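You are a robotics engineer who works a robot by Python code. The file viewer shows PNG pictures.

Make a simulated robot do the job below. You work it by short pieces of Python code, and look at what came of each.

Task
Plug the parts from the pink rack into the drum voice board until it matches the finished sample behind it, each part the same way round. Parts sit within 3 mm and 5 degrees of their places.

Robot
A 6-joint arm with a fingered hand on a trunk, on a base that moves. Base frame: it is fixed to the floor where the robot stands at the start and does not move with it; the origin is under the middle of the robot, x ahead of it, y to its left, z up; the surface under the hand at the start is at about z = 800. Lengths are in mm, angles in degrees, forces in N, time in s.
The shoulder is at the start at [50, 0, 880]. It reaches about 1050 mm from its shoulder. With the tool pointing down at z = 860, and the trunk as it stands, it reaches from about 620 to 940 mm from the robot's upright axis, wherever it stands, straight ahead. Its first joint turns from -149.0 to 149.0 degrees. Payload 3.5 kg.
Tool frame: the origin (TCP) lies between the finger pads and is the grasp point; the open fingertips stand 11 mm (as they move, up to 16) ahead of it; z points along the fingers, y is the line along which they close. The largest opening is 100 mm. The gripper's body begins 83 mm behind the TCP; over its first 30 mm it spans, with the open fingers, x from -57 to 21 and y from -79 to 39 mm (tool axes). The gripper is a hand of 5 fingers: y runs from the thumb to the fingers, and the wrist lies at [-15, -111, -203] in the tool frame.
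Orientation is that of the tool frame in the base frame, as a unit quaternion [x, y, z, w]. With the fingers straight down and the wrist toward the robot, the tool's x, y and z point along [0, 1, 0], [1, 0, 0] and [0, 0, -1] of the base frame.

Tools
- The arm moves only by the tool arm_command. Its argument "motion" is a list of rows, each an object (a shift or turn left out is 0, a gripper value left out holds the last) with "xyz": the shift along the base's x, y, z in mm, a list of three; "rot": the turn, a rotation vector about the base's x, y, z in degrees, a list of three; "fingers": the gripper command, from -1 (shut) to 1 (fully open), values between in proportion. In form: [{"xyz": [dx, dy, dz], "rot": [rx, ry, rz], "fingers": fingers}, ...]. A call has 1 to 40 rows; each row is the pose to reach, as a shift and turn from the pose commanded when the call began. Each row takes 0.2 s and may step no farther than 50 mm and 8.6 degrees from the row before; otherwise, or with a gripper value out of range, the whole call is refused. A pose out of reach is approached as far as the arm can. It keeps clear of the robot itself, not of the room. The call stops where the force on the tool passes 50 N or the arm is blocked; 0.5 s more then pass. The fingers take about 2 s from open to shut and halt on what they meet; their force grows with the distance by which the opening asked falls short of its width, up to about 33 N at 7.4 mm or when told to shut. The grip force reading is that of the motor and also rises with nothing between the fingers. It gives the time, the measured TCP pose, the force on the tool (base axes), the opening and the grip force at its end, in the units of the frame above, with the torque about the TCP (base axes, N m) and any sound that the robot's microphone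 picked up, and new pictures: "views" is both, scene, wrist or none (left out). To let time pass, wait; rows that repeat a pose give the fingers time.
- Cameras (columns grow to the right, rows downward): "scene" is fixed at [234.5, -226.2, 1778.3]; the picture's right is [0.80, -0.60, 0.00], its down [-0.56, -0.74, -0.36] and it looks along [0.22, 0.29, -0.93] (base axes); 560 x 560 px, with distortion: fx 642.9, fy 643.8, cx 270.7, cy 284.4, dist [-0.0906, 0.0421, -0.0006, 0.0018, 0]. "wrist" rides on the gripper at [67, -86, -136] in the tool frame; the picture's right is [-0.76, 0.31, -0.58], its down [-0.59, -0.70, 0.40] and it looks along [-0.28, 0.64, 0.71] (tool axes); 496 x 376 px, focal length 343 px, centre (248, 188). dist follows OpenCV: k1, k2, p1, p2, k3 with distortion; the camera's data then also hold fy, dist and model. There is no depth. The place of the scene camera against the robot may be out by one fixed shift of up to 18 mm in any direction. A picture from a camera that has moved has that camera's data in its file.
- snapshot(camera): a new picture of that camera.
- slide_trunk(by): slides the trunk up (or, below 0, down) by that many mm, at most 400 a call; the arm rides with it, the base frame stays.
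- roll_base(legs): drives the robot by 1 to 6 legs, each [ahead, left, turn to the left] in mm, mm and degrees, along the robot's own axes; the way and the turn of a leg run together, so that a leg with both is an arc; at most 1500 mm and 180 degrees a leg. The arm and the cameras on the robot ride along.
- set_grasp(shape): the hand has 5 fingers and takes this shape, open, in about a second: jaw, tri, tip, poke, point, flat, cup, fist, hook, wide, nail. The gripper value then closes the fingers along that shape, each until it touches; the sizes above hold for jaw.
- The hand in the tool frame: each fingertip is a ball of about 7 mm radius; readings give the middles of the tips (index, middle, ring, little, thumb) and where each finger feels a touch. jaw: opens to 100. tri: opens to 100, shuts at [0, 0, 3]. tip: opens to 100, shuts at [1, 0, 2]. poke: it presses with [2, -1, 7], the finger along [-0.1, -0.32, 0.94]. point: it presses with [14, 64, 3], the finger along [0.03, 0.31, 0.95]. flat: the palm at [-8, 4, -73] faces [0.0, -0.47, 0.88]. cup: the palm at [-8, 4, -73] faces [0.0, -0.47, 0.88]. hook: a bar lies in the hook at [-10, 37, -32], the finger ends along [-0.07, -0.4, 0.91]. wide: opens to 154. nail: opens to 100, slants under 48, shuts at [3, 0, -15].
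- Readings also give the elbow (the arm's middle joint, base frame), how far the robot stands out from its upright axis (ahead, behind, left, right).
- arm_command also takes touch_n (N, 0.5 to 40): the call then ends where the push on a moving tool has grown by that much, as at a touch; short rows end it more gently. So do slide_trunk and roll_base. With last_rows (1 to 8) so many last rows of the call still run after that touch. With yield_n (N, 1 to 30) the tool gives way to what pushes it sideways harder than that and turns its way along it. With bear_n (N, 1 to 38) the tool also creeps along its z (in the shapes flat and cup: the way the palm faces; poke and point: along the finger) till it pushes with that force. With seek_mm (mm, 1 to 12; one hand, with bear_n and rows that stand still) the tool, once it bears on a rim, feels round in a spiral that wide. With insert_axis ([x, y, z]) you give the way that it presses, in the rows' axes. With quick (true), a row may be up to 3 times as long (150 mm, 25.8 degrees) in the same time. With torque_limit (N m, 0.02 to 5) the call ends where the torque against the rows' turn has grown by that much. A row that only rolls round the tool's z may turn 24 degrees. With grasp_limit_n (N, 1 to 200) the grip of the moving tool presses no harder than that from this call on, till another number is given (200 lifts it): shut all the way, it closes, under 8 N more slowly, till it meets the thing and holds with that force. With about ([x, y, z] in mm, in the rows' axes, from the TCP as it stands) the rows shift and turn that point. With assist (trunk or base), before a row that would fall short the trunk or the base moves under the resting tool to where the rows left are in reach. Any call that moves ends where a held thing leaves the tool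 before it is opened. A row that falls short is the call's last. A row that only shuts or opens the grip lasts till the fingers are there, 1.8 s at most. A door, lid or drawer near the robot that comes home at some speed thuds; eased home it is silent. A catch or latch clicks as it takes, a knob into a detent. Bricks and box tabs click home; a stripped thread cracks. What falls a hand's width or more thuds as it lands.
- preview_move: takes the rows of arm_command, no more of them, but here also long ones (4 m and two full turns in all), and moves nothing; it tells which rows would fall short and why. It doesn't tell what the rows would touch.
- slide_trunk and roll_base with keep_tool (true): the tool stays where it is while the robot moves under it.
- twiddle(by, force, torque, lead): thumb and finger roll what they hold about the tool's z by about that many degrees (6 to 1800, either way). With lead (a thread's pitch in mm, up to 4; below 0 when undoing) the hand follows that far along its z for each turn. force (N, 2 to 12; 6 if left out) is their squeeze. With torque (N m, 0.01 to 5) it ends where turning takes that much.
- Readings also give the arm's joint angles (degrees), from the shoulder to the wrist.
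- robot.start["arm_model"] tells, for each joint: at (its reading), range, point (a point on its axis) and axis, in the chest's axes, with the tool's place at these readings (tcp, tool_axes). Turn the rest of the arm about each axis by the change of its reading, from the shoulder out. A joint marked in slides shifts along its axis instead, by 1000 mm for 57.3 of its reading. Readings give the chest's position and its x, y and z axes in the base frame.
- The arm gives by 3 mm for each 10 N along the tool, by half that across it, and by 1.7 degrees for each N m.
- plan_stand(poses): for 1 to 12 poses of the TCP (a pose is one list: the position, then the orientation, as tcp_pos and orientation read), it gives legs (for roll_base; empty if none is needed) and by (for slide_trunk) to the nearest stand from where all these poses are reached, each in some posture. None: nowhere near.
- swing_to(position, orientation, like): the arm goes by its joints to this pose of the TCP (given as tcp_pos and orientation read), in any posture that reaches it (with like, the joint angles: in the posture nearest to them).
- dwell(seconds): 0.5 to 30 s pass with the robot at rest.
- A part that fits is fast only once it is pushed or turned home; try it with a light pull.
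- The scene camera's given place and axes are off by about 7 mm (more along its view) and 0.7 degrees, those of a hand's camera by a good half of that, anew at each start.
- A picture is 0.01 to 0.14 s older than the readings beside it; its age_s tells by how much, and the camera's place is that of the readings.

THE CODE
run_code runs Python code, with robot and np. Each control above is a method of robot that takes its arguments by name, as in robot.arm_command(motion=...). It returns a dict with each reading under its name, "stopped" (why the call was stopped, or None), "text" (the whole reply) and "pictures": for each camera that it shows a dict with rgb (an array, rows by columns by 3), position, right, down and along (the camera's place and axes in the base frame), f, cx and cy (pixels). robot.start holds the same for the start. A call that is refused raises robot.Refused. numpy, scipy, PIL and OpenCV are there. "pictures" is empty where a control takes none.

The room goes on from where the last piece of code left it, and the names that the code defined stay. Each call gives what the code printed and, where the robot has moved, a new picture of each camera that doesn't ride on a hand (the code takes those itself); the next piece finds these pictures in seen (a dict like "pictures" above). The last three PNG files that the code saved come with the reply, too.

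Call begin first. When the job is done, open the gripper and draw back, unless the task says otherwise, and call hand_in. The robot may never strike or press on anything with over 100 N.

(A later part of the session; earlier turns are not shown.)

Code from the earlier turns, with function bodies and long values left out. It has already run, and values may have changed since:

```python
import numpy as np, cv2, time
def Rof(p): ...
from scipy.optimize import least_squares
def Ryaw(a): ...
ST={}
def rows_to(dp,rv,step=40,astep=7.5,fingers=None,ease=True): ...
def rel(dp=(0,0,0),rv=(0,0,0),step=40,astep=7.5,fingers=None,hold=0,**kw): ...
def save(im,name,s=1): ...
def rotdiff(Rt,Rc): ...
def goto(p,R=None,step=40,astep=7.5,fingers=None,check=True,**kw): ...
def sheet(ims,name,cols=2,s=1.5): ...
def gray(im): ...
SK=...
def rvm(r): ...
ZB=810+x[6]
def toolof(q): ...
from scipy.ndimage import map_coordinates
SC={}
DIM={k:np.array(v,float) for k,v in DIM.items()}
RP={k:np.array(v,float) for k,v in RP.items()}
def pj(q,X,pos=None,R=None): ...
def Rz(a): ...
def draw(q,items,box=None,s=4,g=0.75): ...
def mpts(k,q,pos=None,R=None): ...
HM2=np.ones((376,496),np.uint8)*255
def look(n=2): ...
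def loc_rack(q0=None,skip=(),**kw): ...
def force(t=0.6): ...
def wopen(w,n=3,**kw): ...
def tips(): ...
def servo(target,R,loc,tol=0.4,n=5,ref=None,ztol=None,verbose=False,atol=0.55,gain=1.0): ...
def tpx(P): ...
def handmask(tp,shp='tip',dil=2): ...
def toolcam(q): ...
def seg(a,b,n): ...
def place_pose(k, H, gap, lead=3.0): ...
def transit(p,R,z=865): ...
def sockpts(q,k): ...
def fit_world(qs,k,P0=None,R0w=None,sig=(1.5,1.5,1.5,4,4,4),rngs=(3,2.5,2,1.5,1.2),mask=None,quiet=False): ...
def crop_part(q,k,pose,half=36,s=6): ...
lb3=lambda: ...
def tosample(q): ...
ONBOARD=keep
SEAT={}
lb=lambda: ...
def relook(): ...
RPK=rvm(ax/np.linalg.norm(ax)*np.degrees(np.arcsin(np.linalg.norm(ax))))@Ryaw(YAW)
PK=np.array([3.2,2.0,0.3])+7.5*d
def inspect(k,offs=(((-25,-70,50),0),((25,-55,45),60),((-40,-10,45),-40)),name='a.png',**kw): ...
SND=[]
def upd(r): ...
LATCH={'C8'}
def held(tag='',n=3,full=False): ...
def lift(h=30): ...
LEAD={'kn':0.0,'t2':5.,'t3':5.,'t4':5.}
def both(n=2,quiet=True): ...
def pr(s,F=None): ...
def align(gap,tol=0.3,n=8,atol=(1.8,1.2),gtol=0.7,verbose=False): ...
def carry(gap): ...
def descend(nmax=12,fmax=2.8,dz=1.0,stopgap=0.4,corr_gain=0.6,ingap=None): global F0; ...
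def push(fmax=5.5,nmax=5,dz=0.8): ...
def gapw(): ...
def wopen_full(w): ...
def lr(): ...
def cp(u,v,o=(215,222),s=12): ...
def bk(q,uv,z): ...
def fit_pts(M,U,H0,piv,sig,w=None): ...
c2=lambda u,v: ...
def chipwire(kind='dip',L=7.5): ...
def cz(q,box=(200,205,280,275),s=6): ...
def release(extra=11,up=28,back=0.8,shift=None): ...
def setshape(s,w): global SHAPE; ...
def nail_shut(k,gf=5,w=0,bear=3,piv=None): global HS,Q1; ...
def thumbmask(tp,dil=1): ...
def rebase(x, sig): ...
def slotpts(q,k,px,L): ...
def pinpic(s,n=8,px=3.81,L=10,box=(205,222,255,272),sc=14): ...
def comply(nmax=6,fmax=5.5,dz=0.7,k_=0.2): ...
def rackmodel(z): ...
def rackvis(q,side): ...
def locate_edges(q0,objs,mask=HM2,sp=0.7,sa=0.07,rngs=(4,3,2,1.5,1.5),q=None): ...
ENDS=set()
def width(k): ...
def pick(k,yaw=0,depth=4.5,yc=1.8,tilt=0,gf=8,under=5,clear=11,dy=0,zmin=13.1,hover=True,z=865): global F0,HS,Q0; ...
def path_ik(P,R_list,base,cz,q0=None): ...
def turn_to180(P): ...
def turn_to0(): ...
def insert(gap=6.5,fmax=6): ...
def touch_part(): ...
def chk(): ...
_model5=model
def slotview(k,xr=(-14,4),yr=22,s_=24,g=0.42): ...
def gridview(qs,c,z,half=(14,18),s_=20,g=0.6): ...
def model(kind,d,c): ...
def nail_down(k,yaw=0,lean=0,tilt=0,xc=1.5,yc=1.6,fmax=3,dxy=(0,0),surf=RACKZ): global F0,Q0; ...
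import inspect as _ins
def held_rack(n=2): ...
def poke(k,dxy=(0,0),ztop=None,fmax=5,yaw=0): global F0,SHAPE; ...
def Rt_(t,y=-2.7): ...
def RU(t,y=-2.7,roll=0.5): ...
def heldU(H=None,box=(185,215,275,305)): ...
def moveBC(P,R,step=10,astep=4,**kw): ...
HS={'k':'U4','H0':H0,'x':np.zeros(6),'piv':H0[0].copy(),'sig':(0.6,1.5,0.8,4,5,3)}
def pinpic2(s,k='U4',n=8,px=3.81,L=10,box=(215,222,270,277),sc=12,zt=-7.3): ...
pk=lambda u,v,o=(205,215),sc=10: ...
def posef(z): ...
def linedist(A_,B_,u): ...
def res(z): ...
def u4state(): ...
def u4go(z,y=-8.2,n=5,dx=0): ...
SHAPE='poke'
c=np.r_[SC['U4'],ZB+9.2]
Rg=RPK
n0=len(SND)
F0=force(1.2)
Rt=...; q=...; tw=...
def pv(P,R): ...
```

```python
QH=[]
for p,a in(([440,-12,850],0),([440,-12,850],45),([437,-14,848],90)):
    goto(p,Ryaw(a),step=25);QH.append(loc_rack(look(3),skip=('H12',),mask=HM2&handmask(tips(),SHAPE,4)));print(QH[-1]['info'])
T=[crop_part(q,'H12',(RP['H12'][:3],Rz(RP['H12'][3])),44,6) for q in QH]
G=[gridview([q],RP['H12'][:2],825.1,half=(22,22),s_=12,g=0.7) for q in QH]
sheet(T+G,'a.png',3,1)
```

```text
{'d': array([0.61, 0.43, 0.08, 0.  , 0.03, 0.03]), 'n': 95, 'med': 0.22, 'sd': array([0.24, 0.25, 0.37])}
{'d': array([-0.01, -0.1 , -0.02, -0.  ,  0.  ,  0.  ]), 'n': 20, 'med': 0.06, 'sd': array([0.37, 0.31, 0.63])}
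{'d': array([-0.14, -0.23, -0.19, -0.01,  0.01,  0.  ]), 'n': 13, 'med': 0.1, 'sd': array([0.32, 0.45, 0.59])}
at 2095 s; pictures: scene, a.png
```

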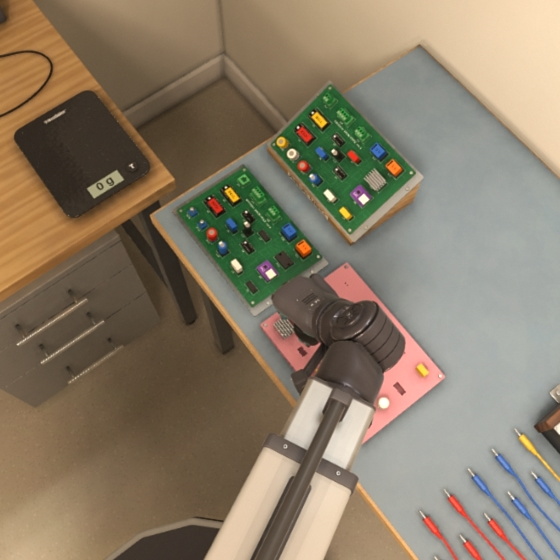

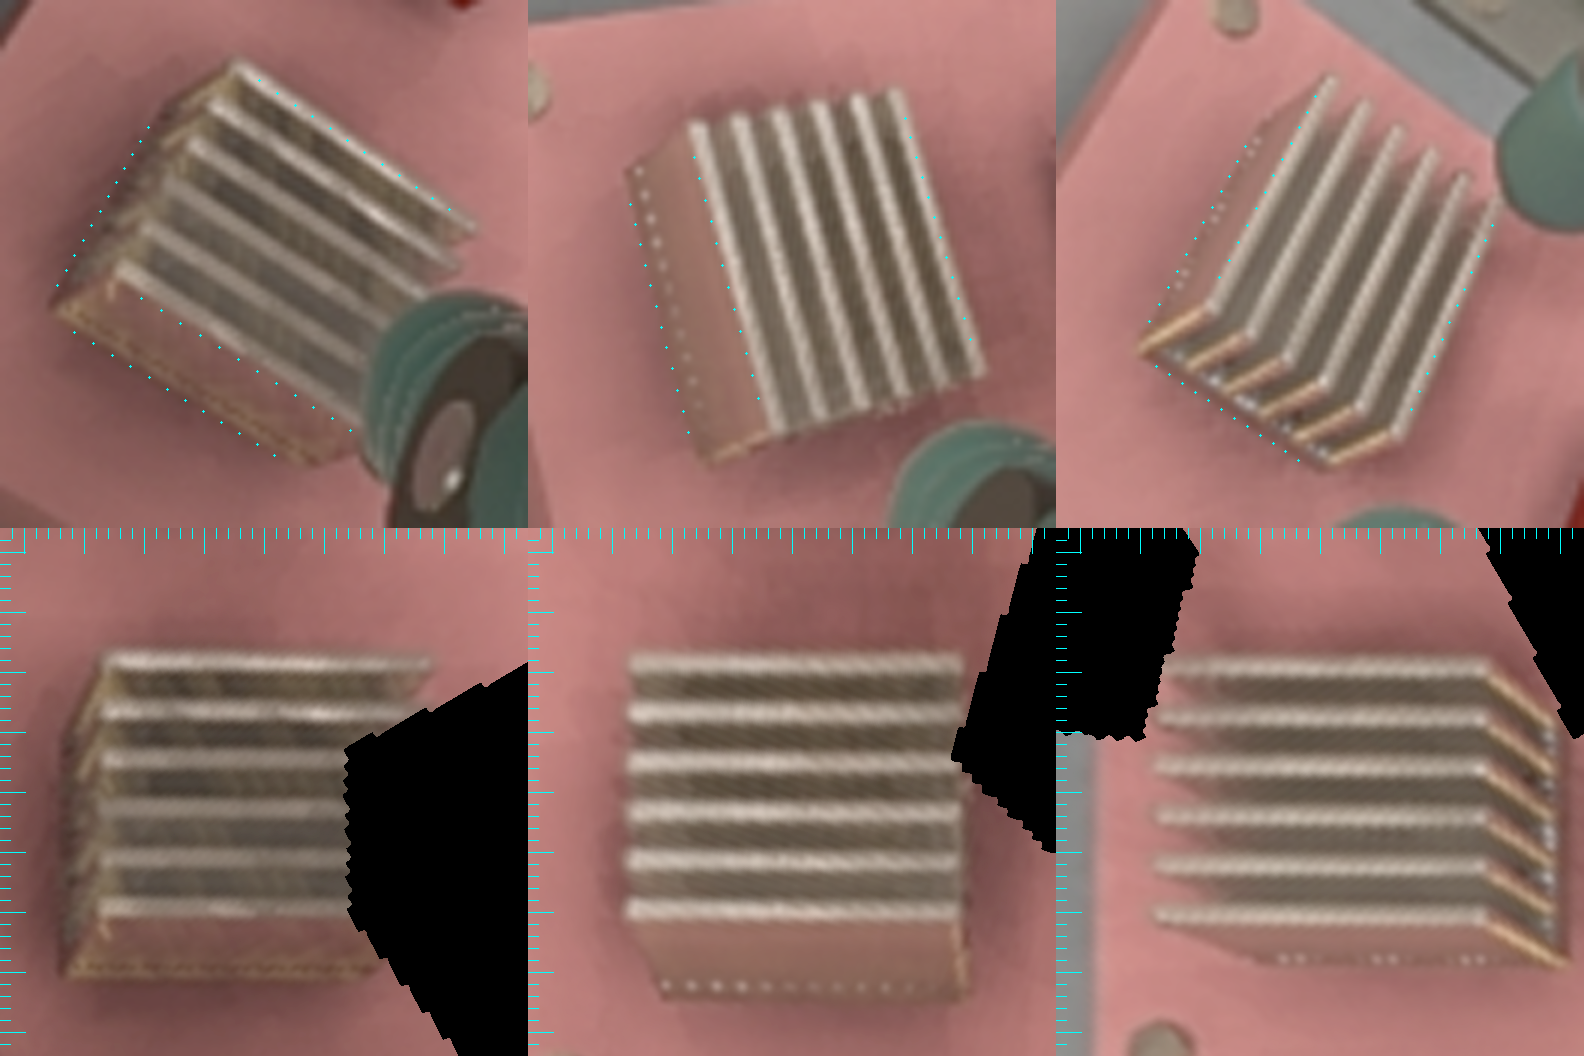

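```python
RP['H12']=np.array([429.8,-1.3,825.1,-0.5]);DIM['hs']=np.array([22.0,27.8,14.2]);ENDS.add('H12')
im=pick('H12',yaw=90,yc=1.2,dy=0.4,clear=10,z=848);q1=look(3);im2=lift(28)
q2=look(4);save(np.hstack([draw(q1,[],(160,185,290,315),6,0.7),draw(toolcam(q2),[(mpts('H12',toolcam(q2),*HS['H'])[0],(0,255,255))],(160,185,290,315),6,0.7)]),'a.png');print(touch_part())
```

```text
err [-0.78  0.15 -0.46] H0 [ 0.12  1.06 -1.56] F [-0.4  0.1 -0.7]
grip 27.1 6.3 [  1.3  19.    3.    1.4 -15.9   1.9] [-0.3  2.2  0.4]
held H12 x [-0.25  0.07  0.19  3.02 -1.87  1.77] sd [0.12 0.22 0.31 3.92 0.36 1.4 ] n 33 med 0.06 score 26.4
lift [ 0.1  2.9 -0.4] lift [0.8 0.4 0.5] lift [-0.1  0.3 -1. ] 22.6 0.9 [ -0.8  18.7   4.   -0.3 -19.5   2.9]
held H12 x [ 0.06 -0.3   0.35 -3.11  0.82 -0.13] sd [0.12 0.21 0.29 3.23 0.38 1.32] n 40 med 0.16 score 30.1
[array([ 0.1, 12.6, -6. ]), None, None, None, array([  1. , -15.9,  -0.7])]
at 2117 s; pictures: scene, a.png
```

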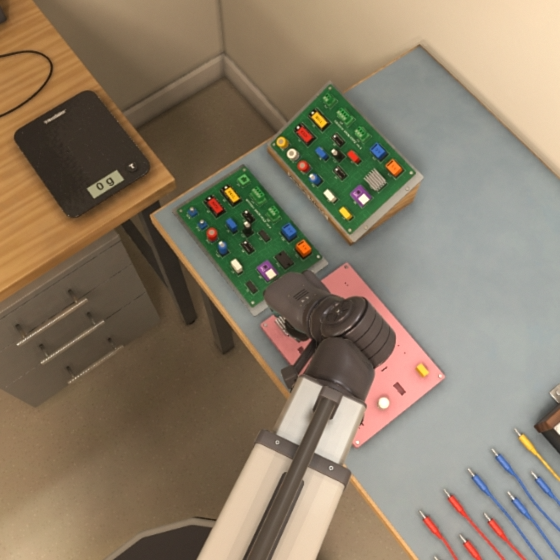

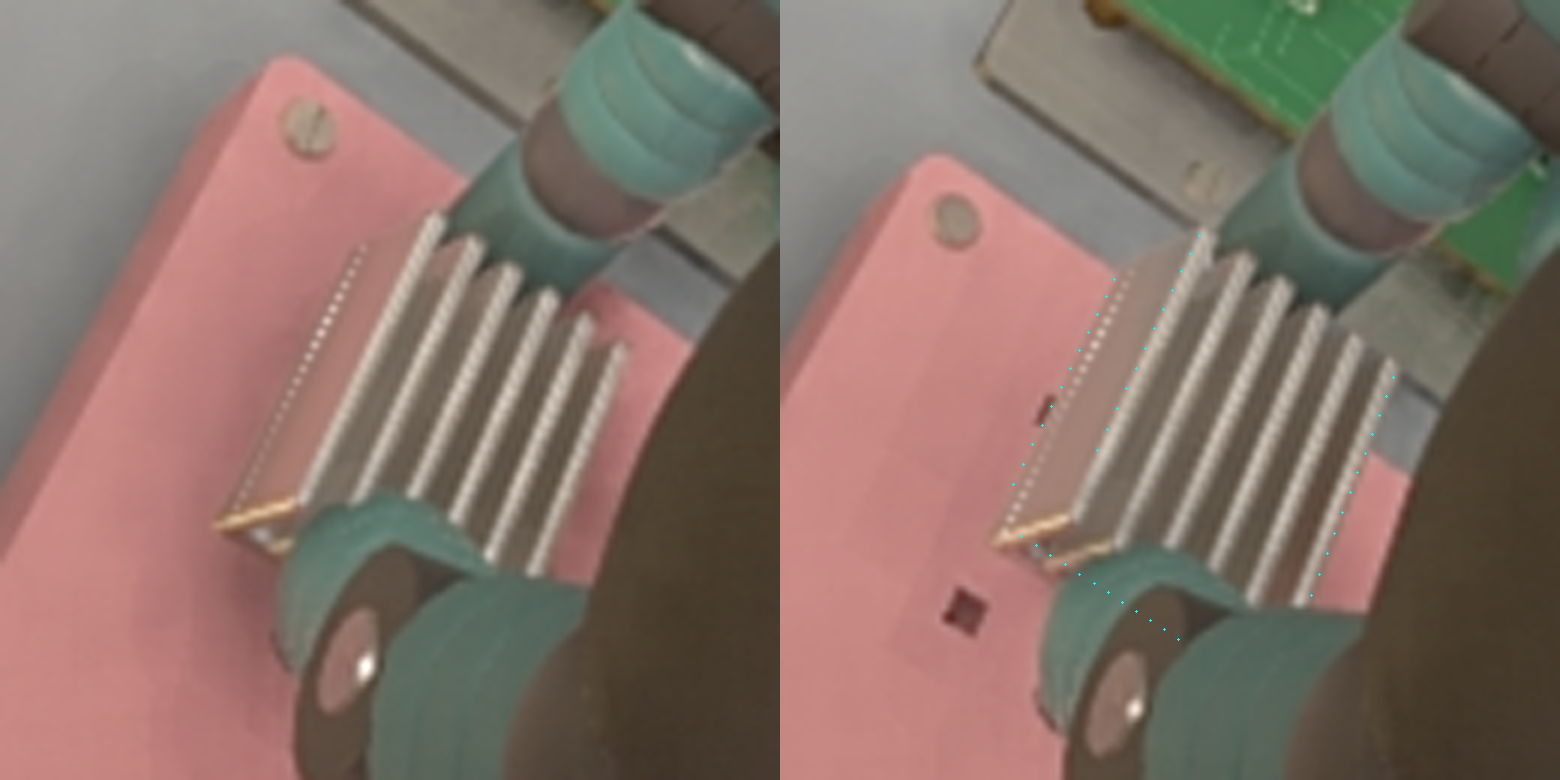

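```python
r=wopen(16,5,grasp_limit_n=7);r=upd(robot.dwell(seconds=2));print(r['gripper_width'],r['gripper_force'],tips().ravel(),touch_part())
q2=look(4);save(draw(q2,[],(175,205,280,310),10,0.7),'a.png');print(HS['H0'])
```

```text
17.2 6.4 [  0.5  15.3   2.6   1.3 -17.3   1.5] [array([-1. , 10.4, -5.1]), None, None, None, array([ -0.8, -17.4,  -2.8])]
(array([ 0.12,  1.06, -1.56]), array([[-1., -0., -0.],
       [-0.,  1.,  0.],
       [ 0.,  0., -1.]]))
at 2121 s; pictures: scene, a.png
```

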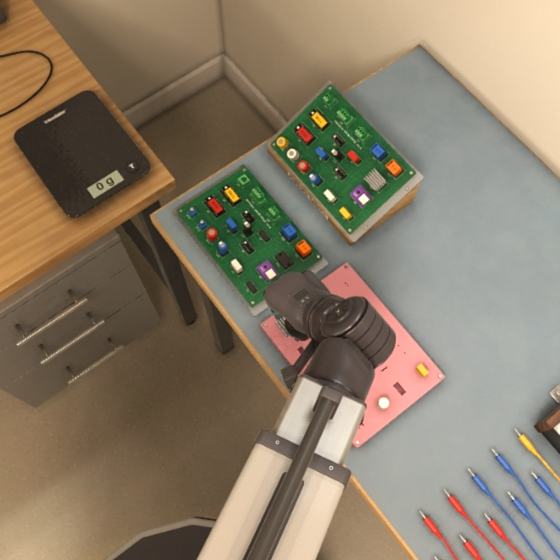

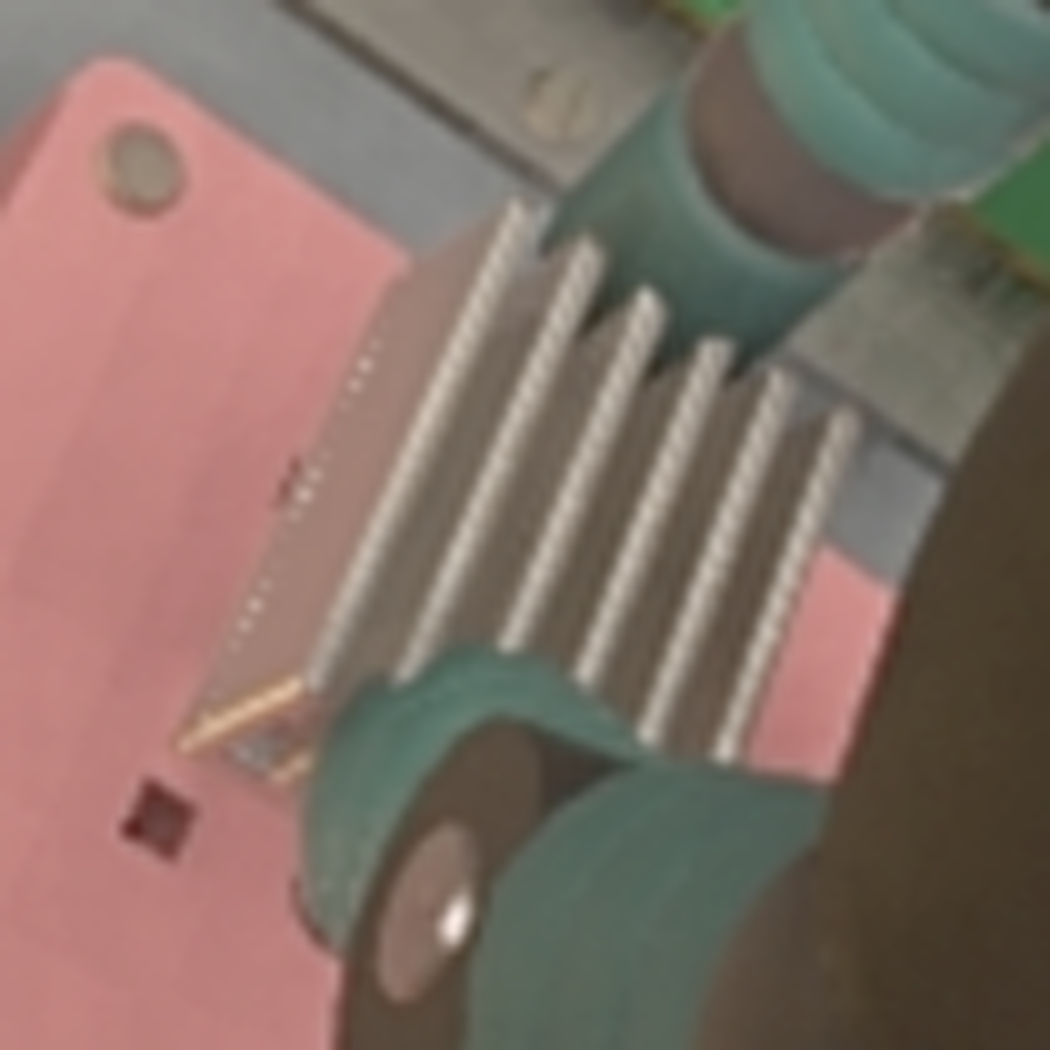

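```python
FX=(np.arange(6)-2.5)*4.12
def ridges(q,H,tp,rng=2.5):
    g=gray(q['rgb']).astype(float);M=[];U=[];N=[];mk=thumbmask(tp,3)
    for fx in FX:
        for y in np.arange(-12,12.1,2):
            X=np.array([[fx,y,0],[fx,y+1,0]]);u=tpx(X@H[1].T+H[0]);t=u[1]-u[0];t/=np.linalg.norm(t);n=np.array([-t[1],t[0]])
            if not mk[int(u[0,1]+3),int(u[0,0])] or not mk[int(u[0,1]),int(u[0,0])]: continue
            d=np.arange(-rng-1,rng+1.01,0.25);pp=u[0]+d[:,None,None]*n+np.arange(-1.5,1.6,0.75)[None,:,None]*t
            p=map_coordinates(g,[pp[...,1],pp[...,0]],order=3).mean(1);i=4+np.argmax(p[4:-4])
            if p[i]-max(p[max(i-8,0)],p[min(i+8,len(p)-1)])<4: continue
            w=np.clip(p-(p[i]-0.5*(p[i]-max(p[max(i-8,0)],p[min(i+8,len(p)-1)]))),0,None)*(abs(d-d[i])<2)
            M.append(X[0]);U.append(u[0]+(w*d).sum()/w.sum()*n);N.append(n)
    return np.array(M),np.array(U),np.array(N)
pk2=lambda u,v:pk(u,v,(175,205),10)
PM_=np.array([[f,13.9,0] for f in FX]+[[FX[0],-13.9,0],[-11,-13.9,-14.2],[-11,13.9,-14.2]])
PU_=np.array([pk2(*a) for a in((518,205),(589,243),(651,292),(719,343),(779,373),(847,412),(310,684),(178,750),(400,268))]);PW=np.array([.5]*6+[.4,.4,1.5])
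Hb=HS['H0'];pv_=np.array([0.5,0,3.]);tp=tips()
pose_=lambda z:(pv_+z[:3]+rvm(z[3:6])@(Hb[0]-pv_),rvm(z[3:6])@Hb[1])
def fit_hs(q,z,picks=True,sig=(1,4,0.7,5,5,5),z0=np.zeros(6)):
    for it in range(4):
        if it==0 and picks: M=np.zeros((0,3));U=N=np.zeros((0,2))
        else: M,U,N=ridges(q,pose_(z),tips(),2.0)
        def f(z):
            P,R=pose_(z);r=[(z-z0)/np.array(sig)]
            if picks: r.append(((tpx(PM_@R.T+P)-PU_)/PW[:,None]).ravel())
            if len(M): r.append(((tpx(M@R.T+P)-U)*N).sum(1)/0.3)
            return np.concatenate(r)
        so=least_squares(f,z,loss='soft_l1');z=so.x
    print('z',z,'sd',np.sqrt(np.diag(np.linalg.inv(so.jac.T@so.jac))),len(M),np.median(abs(so.fun[-len(M):]))*0.3);return z,so
zH,so=fit_hs(q2,np.zeros(6));HH=pose_(zH);print(HH[0],(so.fun[6:24].reshape(-1,2)*PW[:,None]).round(1).tolist())
def hswire():
    E=[seg((f,-13.9,0),(f,13.9,0),10)[0] for f in FX]+[seg((-11,-13.9,-14.2),(-11,13.9,-14.2),10)[0],seg((-11,-13.9,-14.2),(11,-13.9,-14.2),10)[0],seg((FX[0],-13.9,0),(FX[0],-13.9,-14.2),6)[0],seg((FX[1],-13.9,0),(FX[1],-13.9,-14.2),6)[0],PM_]
    return np.vstack(E)
save(draw(toolcam(q2),[(hswire()@HH[1].T+HH[0],(0,0,255))],(175,205,280,310),10,0.7),'a.png');print(ST['r']['gripper_width'],ST['r']['gripper_force'])
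```

```text
z [ 0.45 -3.87  1.24 -0.85 -4.15 -0.66] sd [0.39 0.5  0.76 0.75 0.83 0.29] 57 0.05724450572230191
[ 0.92 -2.88 -0.35] [[0.3, -0.0], [-0.2, 0.4], [0.2, -0.3], [-0.2, -1.2], [0.2, -0.1], [-0.2, 0.1], [-0.2, 0.0], [-0.5, -0.1], [-1.3, 2.2]]
17.2 7.1
at 2121 s; pictures: a.png
```

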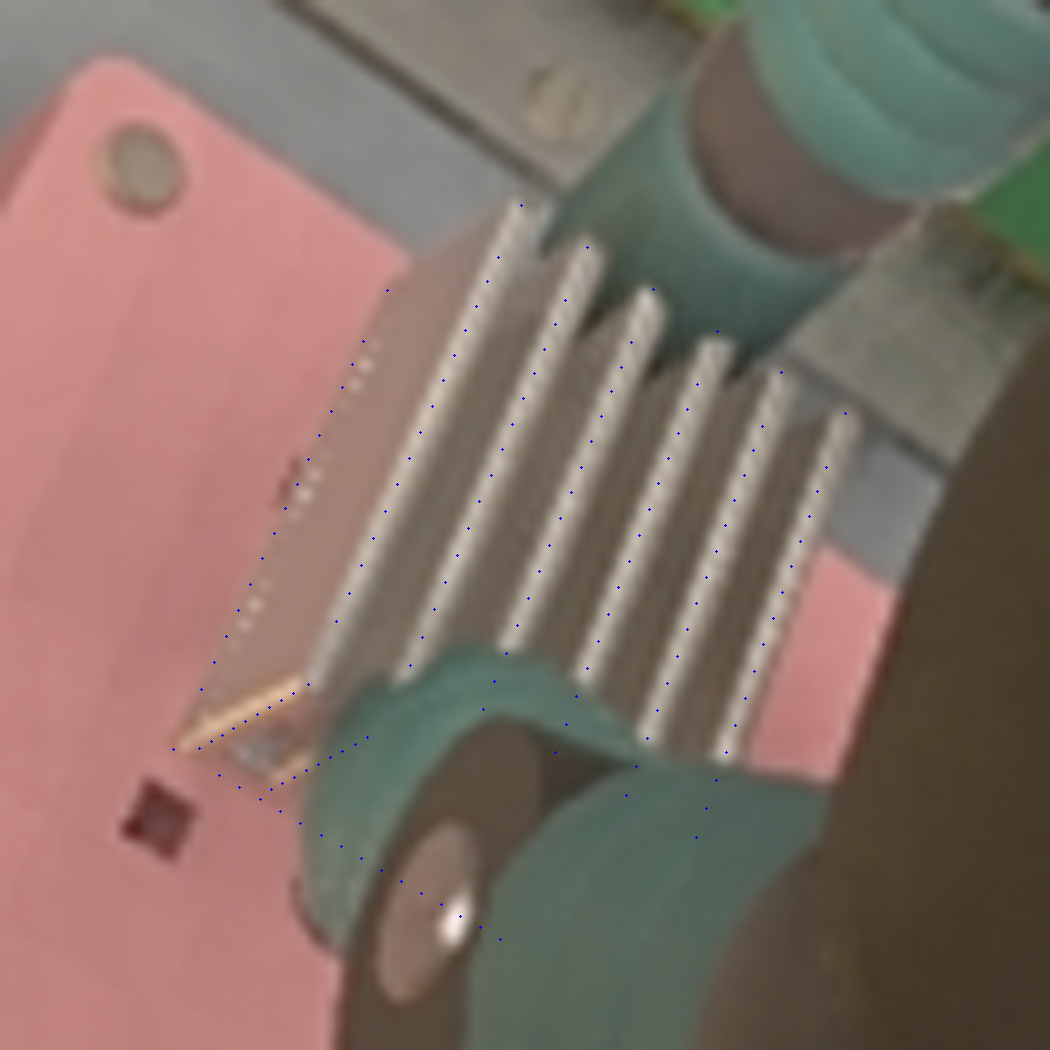

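```python
PU2=PU_.copy();PW2=PW.copy()
PU_=np.array([pk(*a,(160,185),6) for a in((437,215),(475,239),(514,265),(550,292),(587,319),(623,343),(302,502),(216,526),(350,255))]);PW=np.array([.5]*6+[.4,.4,3])
z1,so=fit_hs(q1,np.zeros(6));print((so.fun[6:24].reshape(-1,2)*PW[:,None]).round(1).tolist())
PU_=PU2;PW=PW2
# socket holes
```

```text
z [ 0.03 -0.9   0.12 -4.94 -0.94 -0.44] sd [0.24 0.32 0.47 0.77 0.52 0.32] 63 0.05859545417770652
[[0.0, -0.4], [0.0, 0.1], [-0.2, 0.2], [-0.0, 0.0], [-0.1, -0.2], [-0.1, 0.1], [-0.3, -0.1], [-0.1, -0.0], [0.3, -0.5]]
at 2121 s; pictures: none, as the robot has not moved
```

```python
org=[np.clip(pj(q,(np.array([429.4,-1.2,825.1-14.47/2]))[None])[0].astype(int),44,[495-44,375-44])-44 for q in QH]
ob=[]
for i,a in enumerate(((1332,77),(1366,101),(1400,126),(1433,150),(1465,175))): ob.append((2,i,1,0,a[0]-1056,a[1]+1))
for i,a in enumerate(((1211,311),(1248,336),(1286,361),(1324,385),(1361,410),(1397,436))): ob.append((2,i,-1,0,a[0]-1056,a[1]))
ob+=[(2,-1,-1,1,1138-1056,352),(2,5,-1,1,1325-1056,464)]
for i,a in enumerate(((697,122),(738,116),(778,108),(818,101),(857,96),(896,90))): ob.append((1,i,1,0,a[0]-528,a[1]+1))
for i,a in enumerate(((778,433),(821,420),(862,408),(902,396),(941,385),(979,374))): ob.append((1,i,-1,0,a[0]-528,a[1]))
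ob+=[(1,-1,-1,1,710-528,466),(1,-1,1,1,628-528,172)]
for i,a in enumerate(((121,268),(146,226),(168,184),(192,143),(215,104),(238,65))): ob.append((0,i,1,0,*a))
ob+=[(0,5,-1,0,474,229),(0,-1,1,1,52,311)]
def f(z):
    r=[]
    for v,i,sy,b,u,w in ob:
        X=np.array([(i-2.5)*z[6] if i>=0 else -2.5*z[6]-0.7,sy*z[4]/2,-b*z[5]]);q=QH[v]
        r+=list((pj(q,(Rz(z[3])@X+z[:3])[None],q['position']+z[7+3*v:10+3*v],Rof(q))[0]-pk(u,w,org[v],6))/0.3)
    return np.r_[r,z[7:]/0.4]
so=least_squares(f,np.r_[429.8,-1.3,825.1,-0.5,27.8,14.2,4.12,np.zeros(9)],loss='soft_l1');print(so.x[:7],np.sqrt(np.diag(np.linalg.inv(so.jac.T@so.jac)))[:7],np.median(abs(so.fun))*0.3)
```

```text
[429.57  -1.45 825.54  -0.32  27.27  13.57   4.13] [0.38 0.25 0.65 0.14 0.12 0.27 0.03] 0.1022522998525517
at 2121 s; pictures: none, as the robot has not moved
```

```python
FX=(np.arange(6)-2.5)*4.13;HL,HHt=13.64,13.6
PM_=np.array([[f_,HL,0] for f_ in FX]+[[FX[0],-HL,0],[-11.03,-HL,-HHt],[-11.03,HL,-HHt]])
PU_=np.array([pk(*a,(160,185),6) for a in((437,215),(475,239),(514,265),(550,292),(587,319),(623,343),(302,502),(216,526),(350,255))]);PW=np.array([.5]*6+[.4,.4,3])
z1,so=fit_hs(q1,np.zeros(6));print((so.fun[6:24].reshape(-1,2)*PW[:,None]).round(1).tolist())
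PU_=PU2;PW=np.array([.4,.4,1,2,.4,.4,.4,.4,3])
zH,so=fit_hs(q2,zH);print((so.fun[6:24].reshape(-1,2)*PW[:,None]).round(1).tolist());print(pose_(zH)[0])
```

```text
z [ 0.35 -1.21 -0.44 -6.23 -0.04 -1.06] sd [0.3  0.4  0.58 0.79 0.62 0.33] 63 0.05132812970815516
[[-0.1, -0.3], [-0.0, 0.2], [-0.3, 0.3], [-0.1, 0.2], [-0.1, -0.0], [-0.1, 0.2], [-0.3, -0.1], [0.3, -1.0], [0.6, -1.4]]
z [ 0.82 -4.18  0.6  -2.23 -3.07 -1.28] sd [0.28 0.36 0.55 0.76 0.62 0.29] 57 0.051911090346875
[[0.2, -0.1], [-0.2, 0.4], [0.1, -0.3], [-0.2, -1.2], [0.2, -0.0], [-0.2, 0.2], [-0.1, 0.0], [-0.2, -1.2], [-1.2, 1.1]]
[ 1.21 -3.3  -1.01]
at 2121 s; pictures: none, as the robot has not moved
```

```python
HH=pose_(zH);DIM['hs']=np.array([22.0,27.6,13.8]);LEAD['hs']=4.3
def lockH(H): HS['H0']=(H[0]-[0,2,0],H[1]);HS['piv']=H[0]-[0,2,0];HS['x']=np.array([0,2,0,0,0,0.]);HS['sig']=(0.01,0.01,0.01,0.02,0.02,0.02);HS['H']=H
lockH(HH)
T_,Rt0,ref=place_pose('H12',HH,20,4.3)
goto([ST['p'][0],ST['p'][1],860],None,step=12);goto(np.r_[(T_-Rt0@ref)[:2],862],Rt0,step=20);chk();goto(T_-Rt0@ref,Rt0,step=10)
s=both(4);pr(s);print(ST['r']['gripper_width'],ST['r']['gripper_force'])
z2,so=fit_hs(s['q'],zH,picks=False,sig=(0.5,0.3,0.3,0.5,2,2),z0=zH)
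save(np.hstack([draw(toolcam(s['q']),[(hswire()@HH[1].T+HH[0],(0,0,255)),sockpts(s['q'],'H12')],(155,195,280,320),7,0.6),cv2.resize(gridview([s['q']],SC['H12'],ZB+5.15,half=(20,20),s_=20,g=0.45),(875,875))]),'a.png')
```

```text
e [-0.3  1.1] gap 20.1 ang [ 0.2 -0.3 -0.1] x [-0.  2. -0. -0.  0.  0.] 
17.5 6.3
z [ 0.83 -4.18  0.6  -2.23 -2.74 -1.02] sd [0.15 0.3  0.28 0.49 0.52 0.28] 57 0.04065010303084025
at 2124 s; pictures: scene, a.png
```

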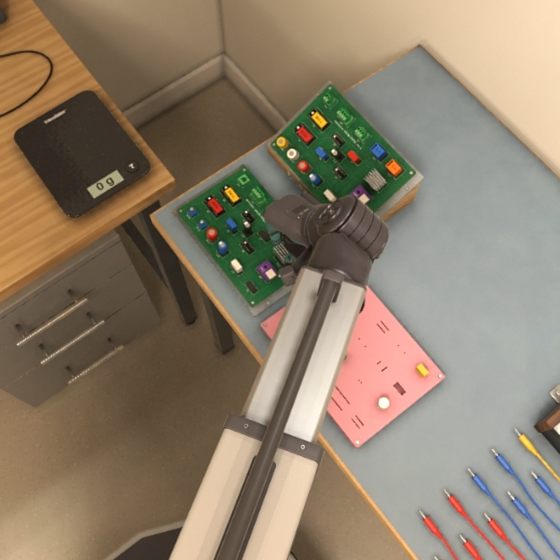

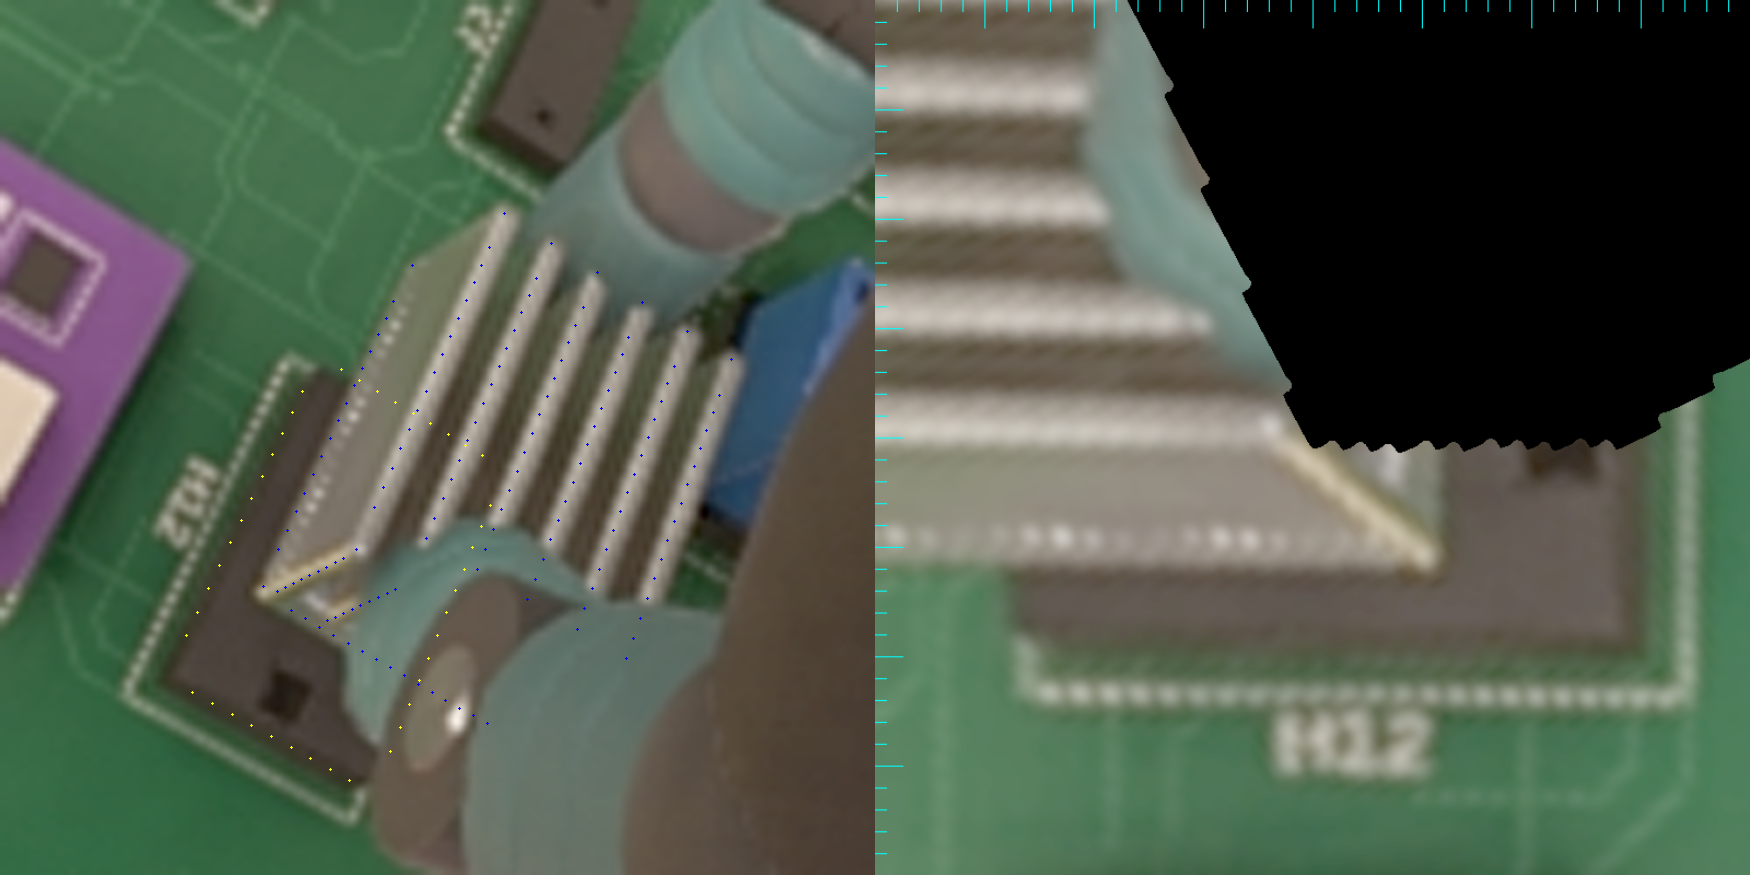

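```python
lockH(pose_(z2));n0=len(SND);align(10,tol=0.8,n=2,gtol=1.5);s=align(7,atol=(1.2,0.8));s=descend(ingap=3,fmax=2.5)
z3,so=fit_hs(s['q'],z2,picks=False,sig=(0.5,0.3,0.3,0.5,2,2),z0=z2)
save(draw(toolcam(s['q']),[(hswire()@HS['H'][1].T+HS['H'][0],(0,0,255)),sockpts(s['q'],'H12')],(155,195,280,320),7,0.6),'a.png');print(ST['r'].get('touch'))
```

```text
e [-0.5  0.4] gap 9.6 ang [ 0.2  0.1 -0.4] x [-0.  2. -0. -0.  0.  0.] 
e [0.6 0. ] gap 6.9 ang [ 0.2  0.1 -0.4] x [-0.  2. -0. -0.  0.  0.] 
e [-0.6  0.1] gap 6.6 ang [ 0.2  0.  -0.4] x [-0.  2. -0. -0.  0.  0.] F [-0.1 -0.4  0.5]
e [ 0.4 -0.3] gap 5.1 ang [ 0.2  0.1 -0.4] x [-0.  2. -0. -0.  0.  0.] F [ 0.  -0.1  1.2]
e [-0.2  0.5] gap 3.8 ang [ 0.2  0.  -0.4] x [-0.  2. -0. -0.  0.  0.] F [-0.1  0.4  1.4]
e [ 0.2 -0.6] gap 3.5 ang [ 0.2  0.  -0.4] x [-0.  2. -0. -0.  0.  0.] F [-0.5 -0.5  1.4]
e [ 0.3 -0.2] gap 2.2 ang [ 0.2  0.  -0.4] x [-0.  2. -0. -0.  0.  0.] F [ 1.2 -0.5  1.5]
e [0.4 0.2] gap 1.4 ang [ 0.2  0.1 -0.4] x [-0.  2. -0. -0.  0.  0.] F [-1.3  0.3  1.5]
e [-0.2 -0.3] gap 0.5 ang [ 0.2  0.1 -0.4] x [-0.  2. -0.  0. -0. -0.] F [-0.2  0.7  2.1]
***  2148.2 heard: snap
e [-0.4 -0.1] gap 0.4 ang [ 0.1  0.  -0.4] x [ 0.  2.  0.  0.  0. -0.] F [-0.9 -1.2  5.4]
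z [ 0.43 -4.18  0.52 -2.24 -3.29 -1.14] sd [0.17 0.3  0.3  0.49 0.54 0.29] 57 0.04199989061518942
[[-0.2, 11.5, 3.5], None, None, None, [0.1, -16.9, 0.7]]
at 2150 s; pictures: scene, a.png
```

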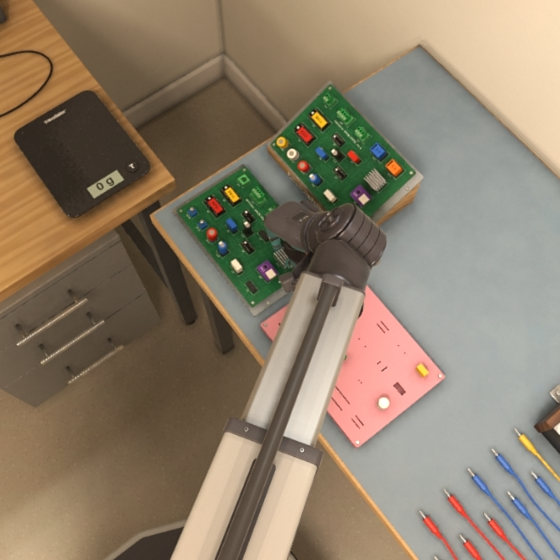

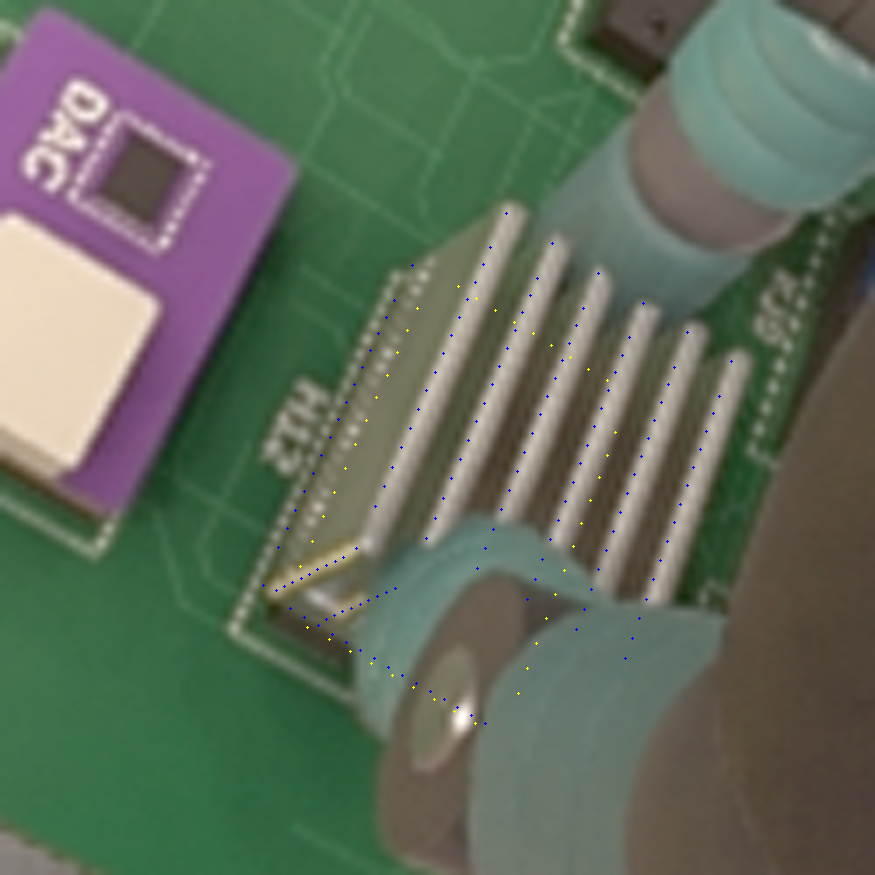

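```python
LATCH.add('H12');rel((0,0,0.7));n0=len(SND)
rows=[{'xyz':[0,float(y),0],'fingers':w/50-1} for y,w in ((0,19),(0,19),(-1,22),(-1,22),(-2,26),(-2,26),(-3,30),(-3,30),(-3.5,34),(-3.5,34),(-3.5,39),(-3.5,39),(-3.5,39),(-3.5,39))]
r=upd(robot.arm_command(motion=rows));print(r['stopped'],gapw(),tips().ravel(),r.get('touch'),force()-F0,ST['r'].get('touch'))
q=lb();save(draw(q,[],(155,185,290,320),6,0.6),'a.png')
```

```text
None 40.364234566486815 [  0.6  25.9   4.1  -0.7 -28.4   1.8] None [0.5 0.4 0.9] None
at 2155 s; pictures: scene, a.png
```

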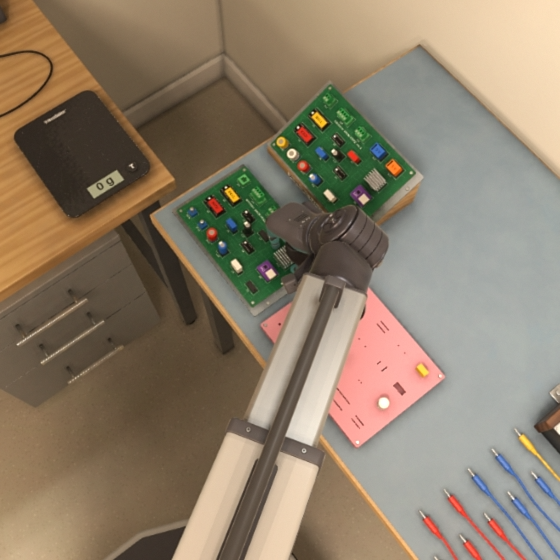

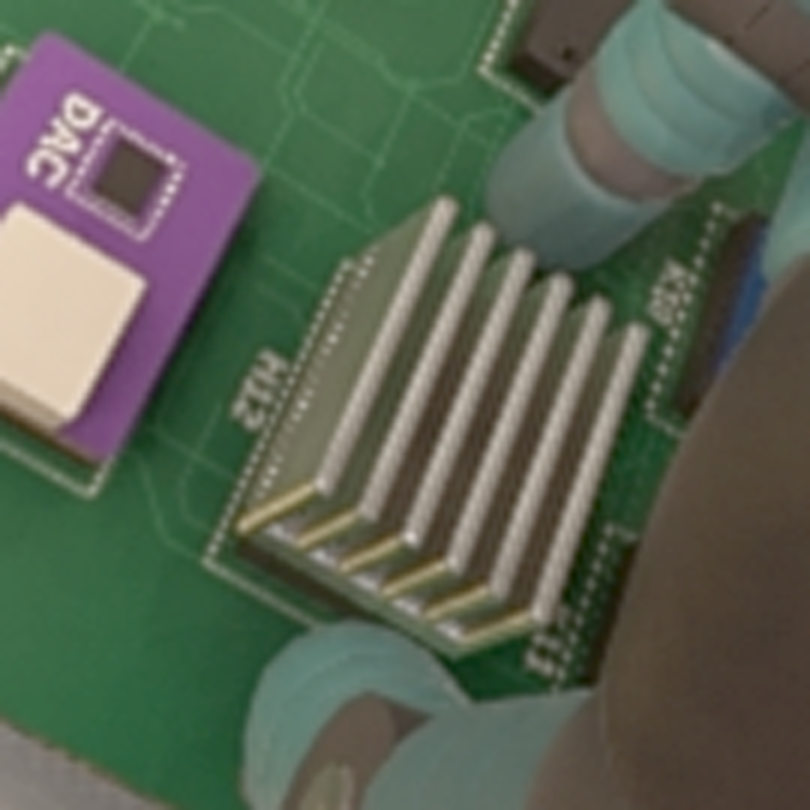

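```python
rel((0,0,35),step=8);ONBOARD['H12']=None;SEAT['H12']=19.0
goto([485,30,865],Ryaw(45),step=25);wopen(20,4)
im=pick('C7',yaw=0,z=858);im2=lift(28);save(np.hstack([im,im2]),'b.png');chk()
ok=insert(6.5)
```

```text
err [ 0.39 -0.21  0.38] H0 [0.71 1.41 0.12] F [ 0.5 -0.4  0.4]
grip 16.2 8.3 [ 0.9 13.5  2.7 -0.3 -6.1  1.4] [-1.   1.   0.6]
held C7 x [-0.13  4.42 -0.25  7.8  -2.03  0.21] sd [0.13 0.22 0.29 1.01 0.6  0.74] n 48 med 0.13 score 29.9
lift [0.6 0.2 0.1] lift [0.4 1.6 1.1] lift [0.5 0.8 0.8] 16.1 8.2 [ 1.1 14.1  3.   1.2 -5.6  0.6]
held C7 x [-0.08  4.78 -0.2   7.28 -1.78  0.68] sd [0.12 0.22 0.3  0.95 0.48 0.66] n 46 med 0.14 score 36.8
e [0.  0.1] gap 9.6 ang [ 1.2 -0.5 -1.1] x [ 0.2  4.4  0.   0.7 -1.   1.3] 
e [ 0.2 -0.2] gap 6.4 ang [ 0.  -0.2 -0. ] x [0.3 4.6 0.2 0.9 0.5 2.2] 
e [-0.5 -0.6] gap 5.2 ang [ 1.3  2.4 -0.3] x [0.1 5.1 0.2 3.5 1.8 2.5] F [1.5 0.6 0.3]
e [ 1.1 -0.2] gap 3.9 ang [ 0.5  2.7 -0.4] x [0.3 5.4 0.1 3.8 0.9 2.6] F [ 1.2 -0.1  0.2]
e [0.4 0.6] gap 3.6 ang [-0.1  2.9  0. ] x [0.3 5.5 0.2 4.1 0.4 2.2] F [0.3 0.3 1.4]
e [-0.3  0.2] gap 2.4 ang [ 1.2  3.3 -0.6] x [0.3 5.5 0.1 4.4 1.7 2.8] F [1.5 0.4 0.6]
e [-0.4  0.2] gap 2.4 ang [ 1.1  3.7 -0.5] x [0.3 5.5 0.1 4.8 1.6 2.7] F [1.  0.1 0.4]
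e [0.3 0.2] gap 0.6 ang [-0.7  3.1  0.2] x [ 0.3  5.7  0.1  4.3 -0.2  2. ] F [-0.5  1.   0.7]
e [0.4 0.3] gap -0.6 ang [-0.9  1.8 -0. ] x [ 0.4  5.5  0.1  3.  -0.4  2.2] F [1.4 0.1 0.9]
***  2207.4 heard: snap
e [0.6 0. ] gap -1.0 ang [ 0.7 -0.5  1.1] x [ 0.4  5.6 -0.1  0.6  1.1  1.1] F [ 0.7 -0.4  2. ]
SNAPPED
at 2209 s; pictures: scene, b.png, a.png
```

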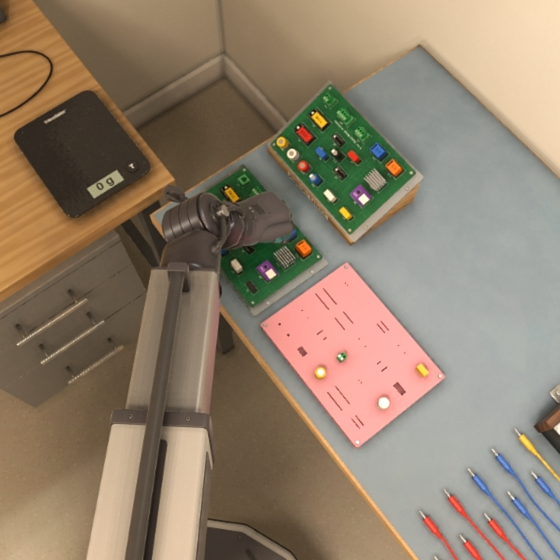

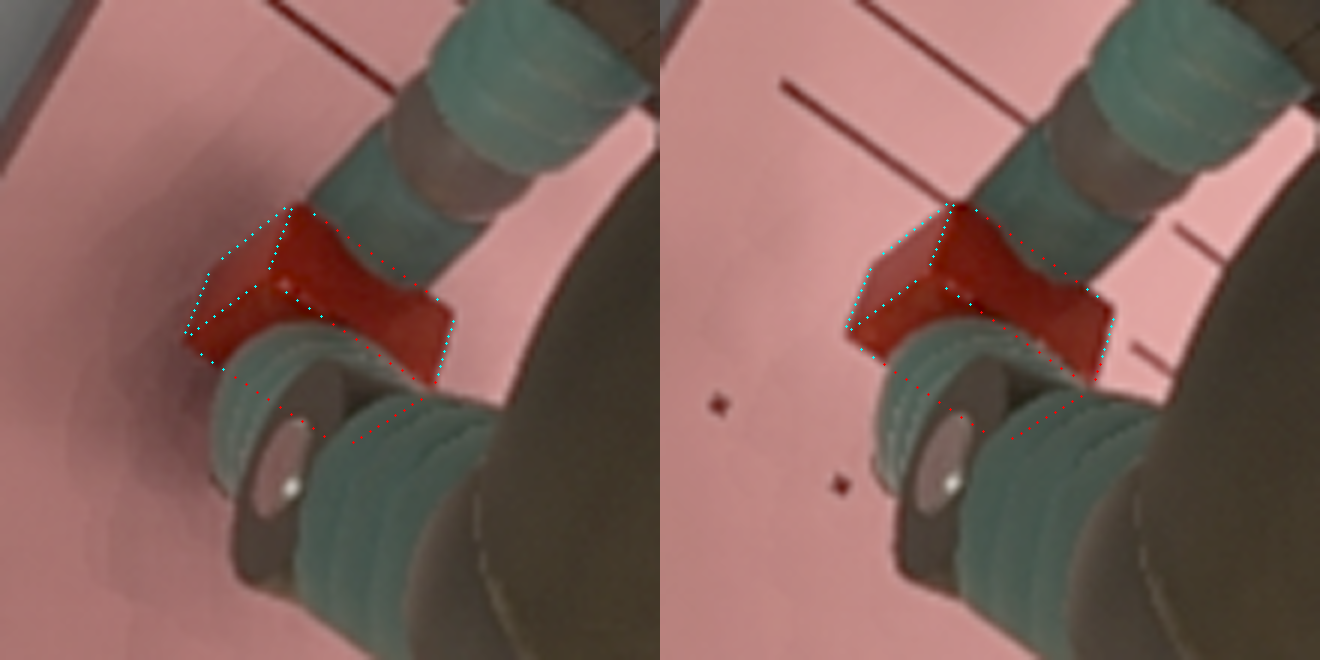

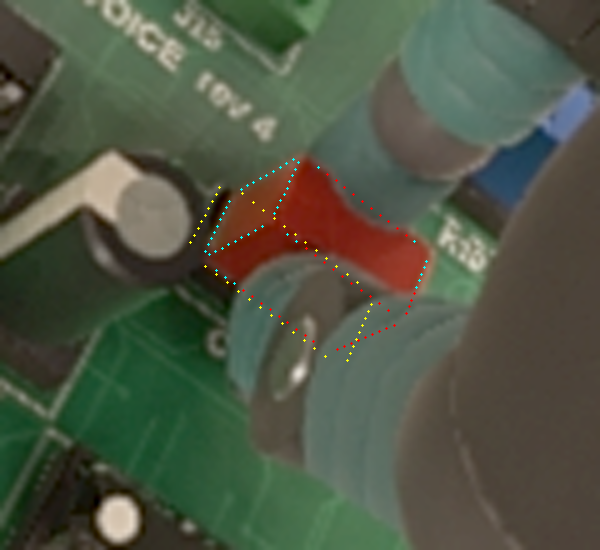

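```python
release(extra=10,up=32);pose,x,T=inspect('C7',offs=(((10,-55,58),0),((25,-55,58),60)),name='c.png')
goto([520,0,868],Ryaw(0),step=30);print(pv([431.7,85,828],Ryaw(0)))
im=pick('C9',yaw=0,z=860);im2=lift(28);save(np.hstack([im,im2]),'b.png');chk()
ok=insert(6.5)
```

```text
open 19.7 shift 5.0 None [-0.3  0.6  1.2]
placed C7 offset [ 0.22 -0.07  0.33] turn [0.3 1.7 2.3] sd [0.1 0.1 0.1 0.4 0.3 0.4] 153 0.24
every row is in reach|fingertips at the last pose, as now bent (base frame): [[449.0, 83.0, 825.0], [420.0, 75.0, 861.0], [415.0, 
err [ 0.43 -0.08 -0.32] H0 [ 0.58  1.37 -0.73] F [0.1 0.  0.7]
grip 4.5 4.8 [ 0.5 11.3  3.  -0.7 -9.1  2.9] [-0.4  0.   0.5]
held C9 x [-0.11  0.69  0.03  2.88  1.83 -1.36] sd [0.13 0.21 0.3  0.98 0.49 0.6 ] n 49 med 0.12 score 37.5
lift [-2.  -0.3  0.9] lift [-1.3 -0.1  0.7] lift [0.  1.1 0.6] 7.4 7.9 [ 0.5 11.1  3.  -0.1 -7.5  3.2]
held C9 x [-0.02  1.2   0.18  1.89  1.8  -2.35] sd [0.13 0.22 0.3  0.89 0.5  0.61] n 48 med 0.17 score 39.0
e [-0.3  0.5] gap 9.7 ang [ 1.  -1.3  0.7] x [-0.1  0.8 -0.   0.9  3.  -3.2] 
e [ 0.3 -0.1] gap 6.5 ang [ 1.  -1.4  0.7] x [-0.1  0.8 -0.1  0.9  3.1 -3.2] 
e [0.1 0.7] gap 4.8 ang [ 1.4 -2.9  0.2] x [ 0.4  0.3  0.3 -0.6  3.4 -2.7] F [ 1.4 -0.9 -0.9]
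e [ 0.1 -0.7] gap 4.0 ang [1.6 0.6 3.8] x [ 0.1  1.  -0.   2.8  3.7 -6.3] F [0.4 0.2 0.3]
e [-0.4  0.8] gap 3.0 ang [ 2.  -1.8 -0.4] x [ 0.6  0.3  0.4  0.6  4.1 -2.1] F [ 0.  -0.4  0.2]
e [-0.5  0.7] gap 1.9 ang [4.2 1.1 0.1] x [ 0.3  0.3  0.3  3.4  6.1 -2.7] F [-0.2 -0.8  1.2]
e [-0.4  0.7] gap 0.9 ang [5.  2.6 0.5] x [ 0.4  0.2  0.2  5.   6.9 -3. ] F [-0.1 -0.7  0. ]
e [-0.4  0.7] gap 0.9 ang [5.1 2.5 0.6] x [ 0.4  0.2  0.3  4.9  7.  -3.1] F [-0.7 -0.1  1.2]
***  2263.9 heard: snap
e [0.2 0.3] gap -0.8 ang [ 3.4  2.  -0.1] x [ 0.6  0.3  0.2  4.3  5.3 -2.5] F [-1.7  0.5  2.2]
SNAPPED
at 2265 s; pictures: scene, c.png, b.png, a.png
```

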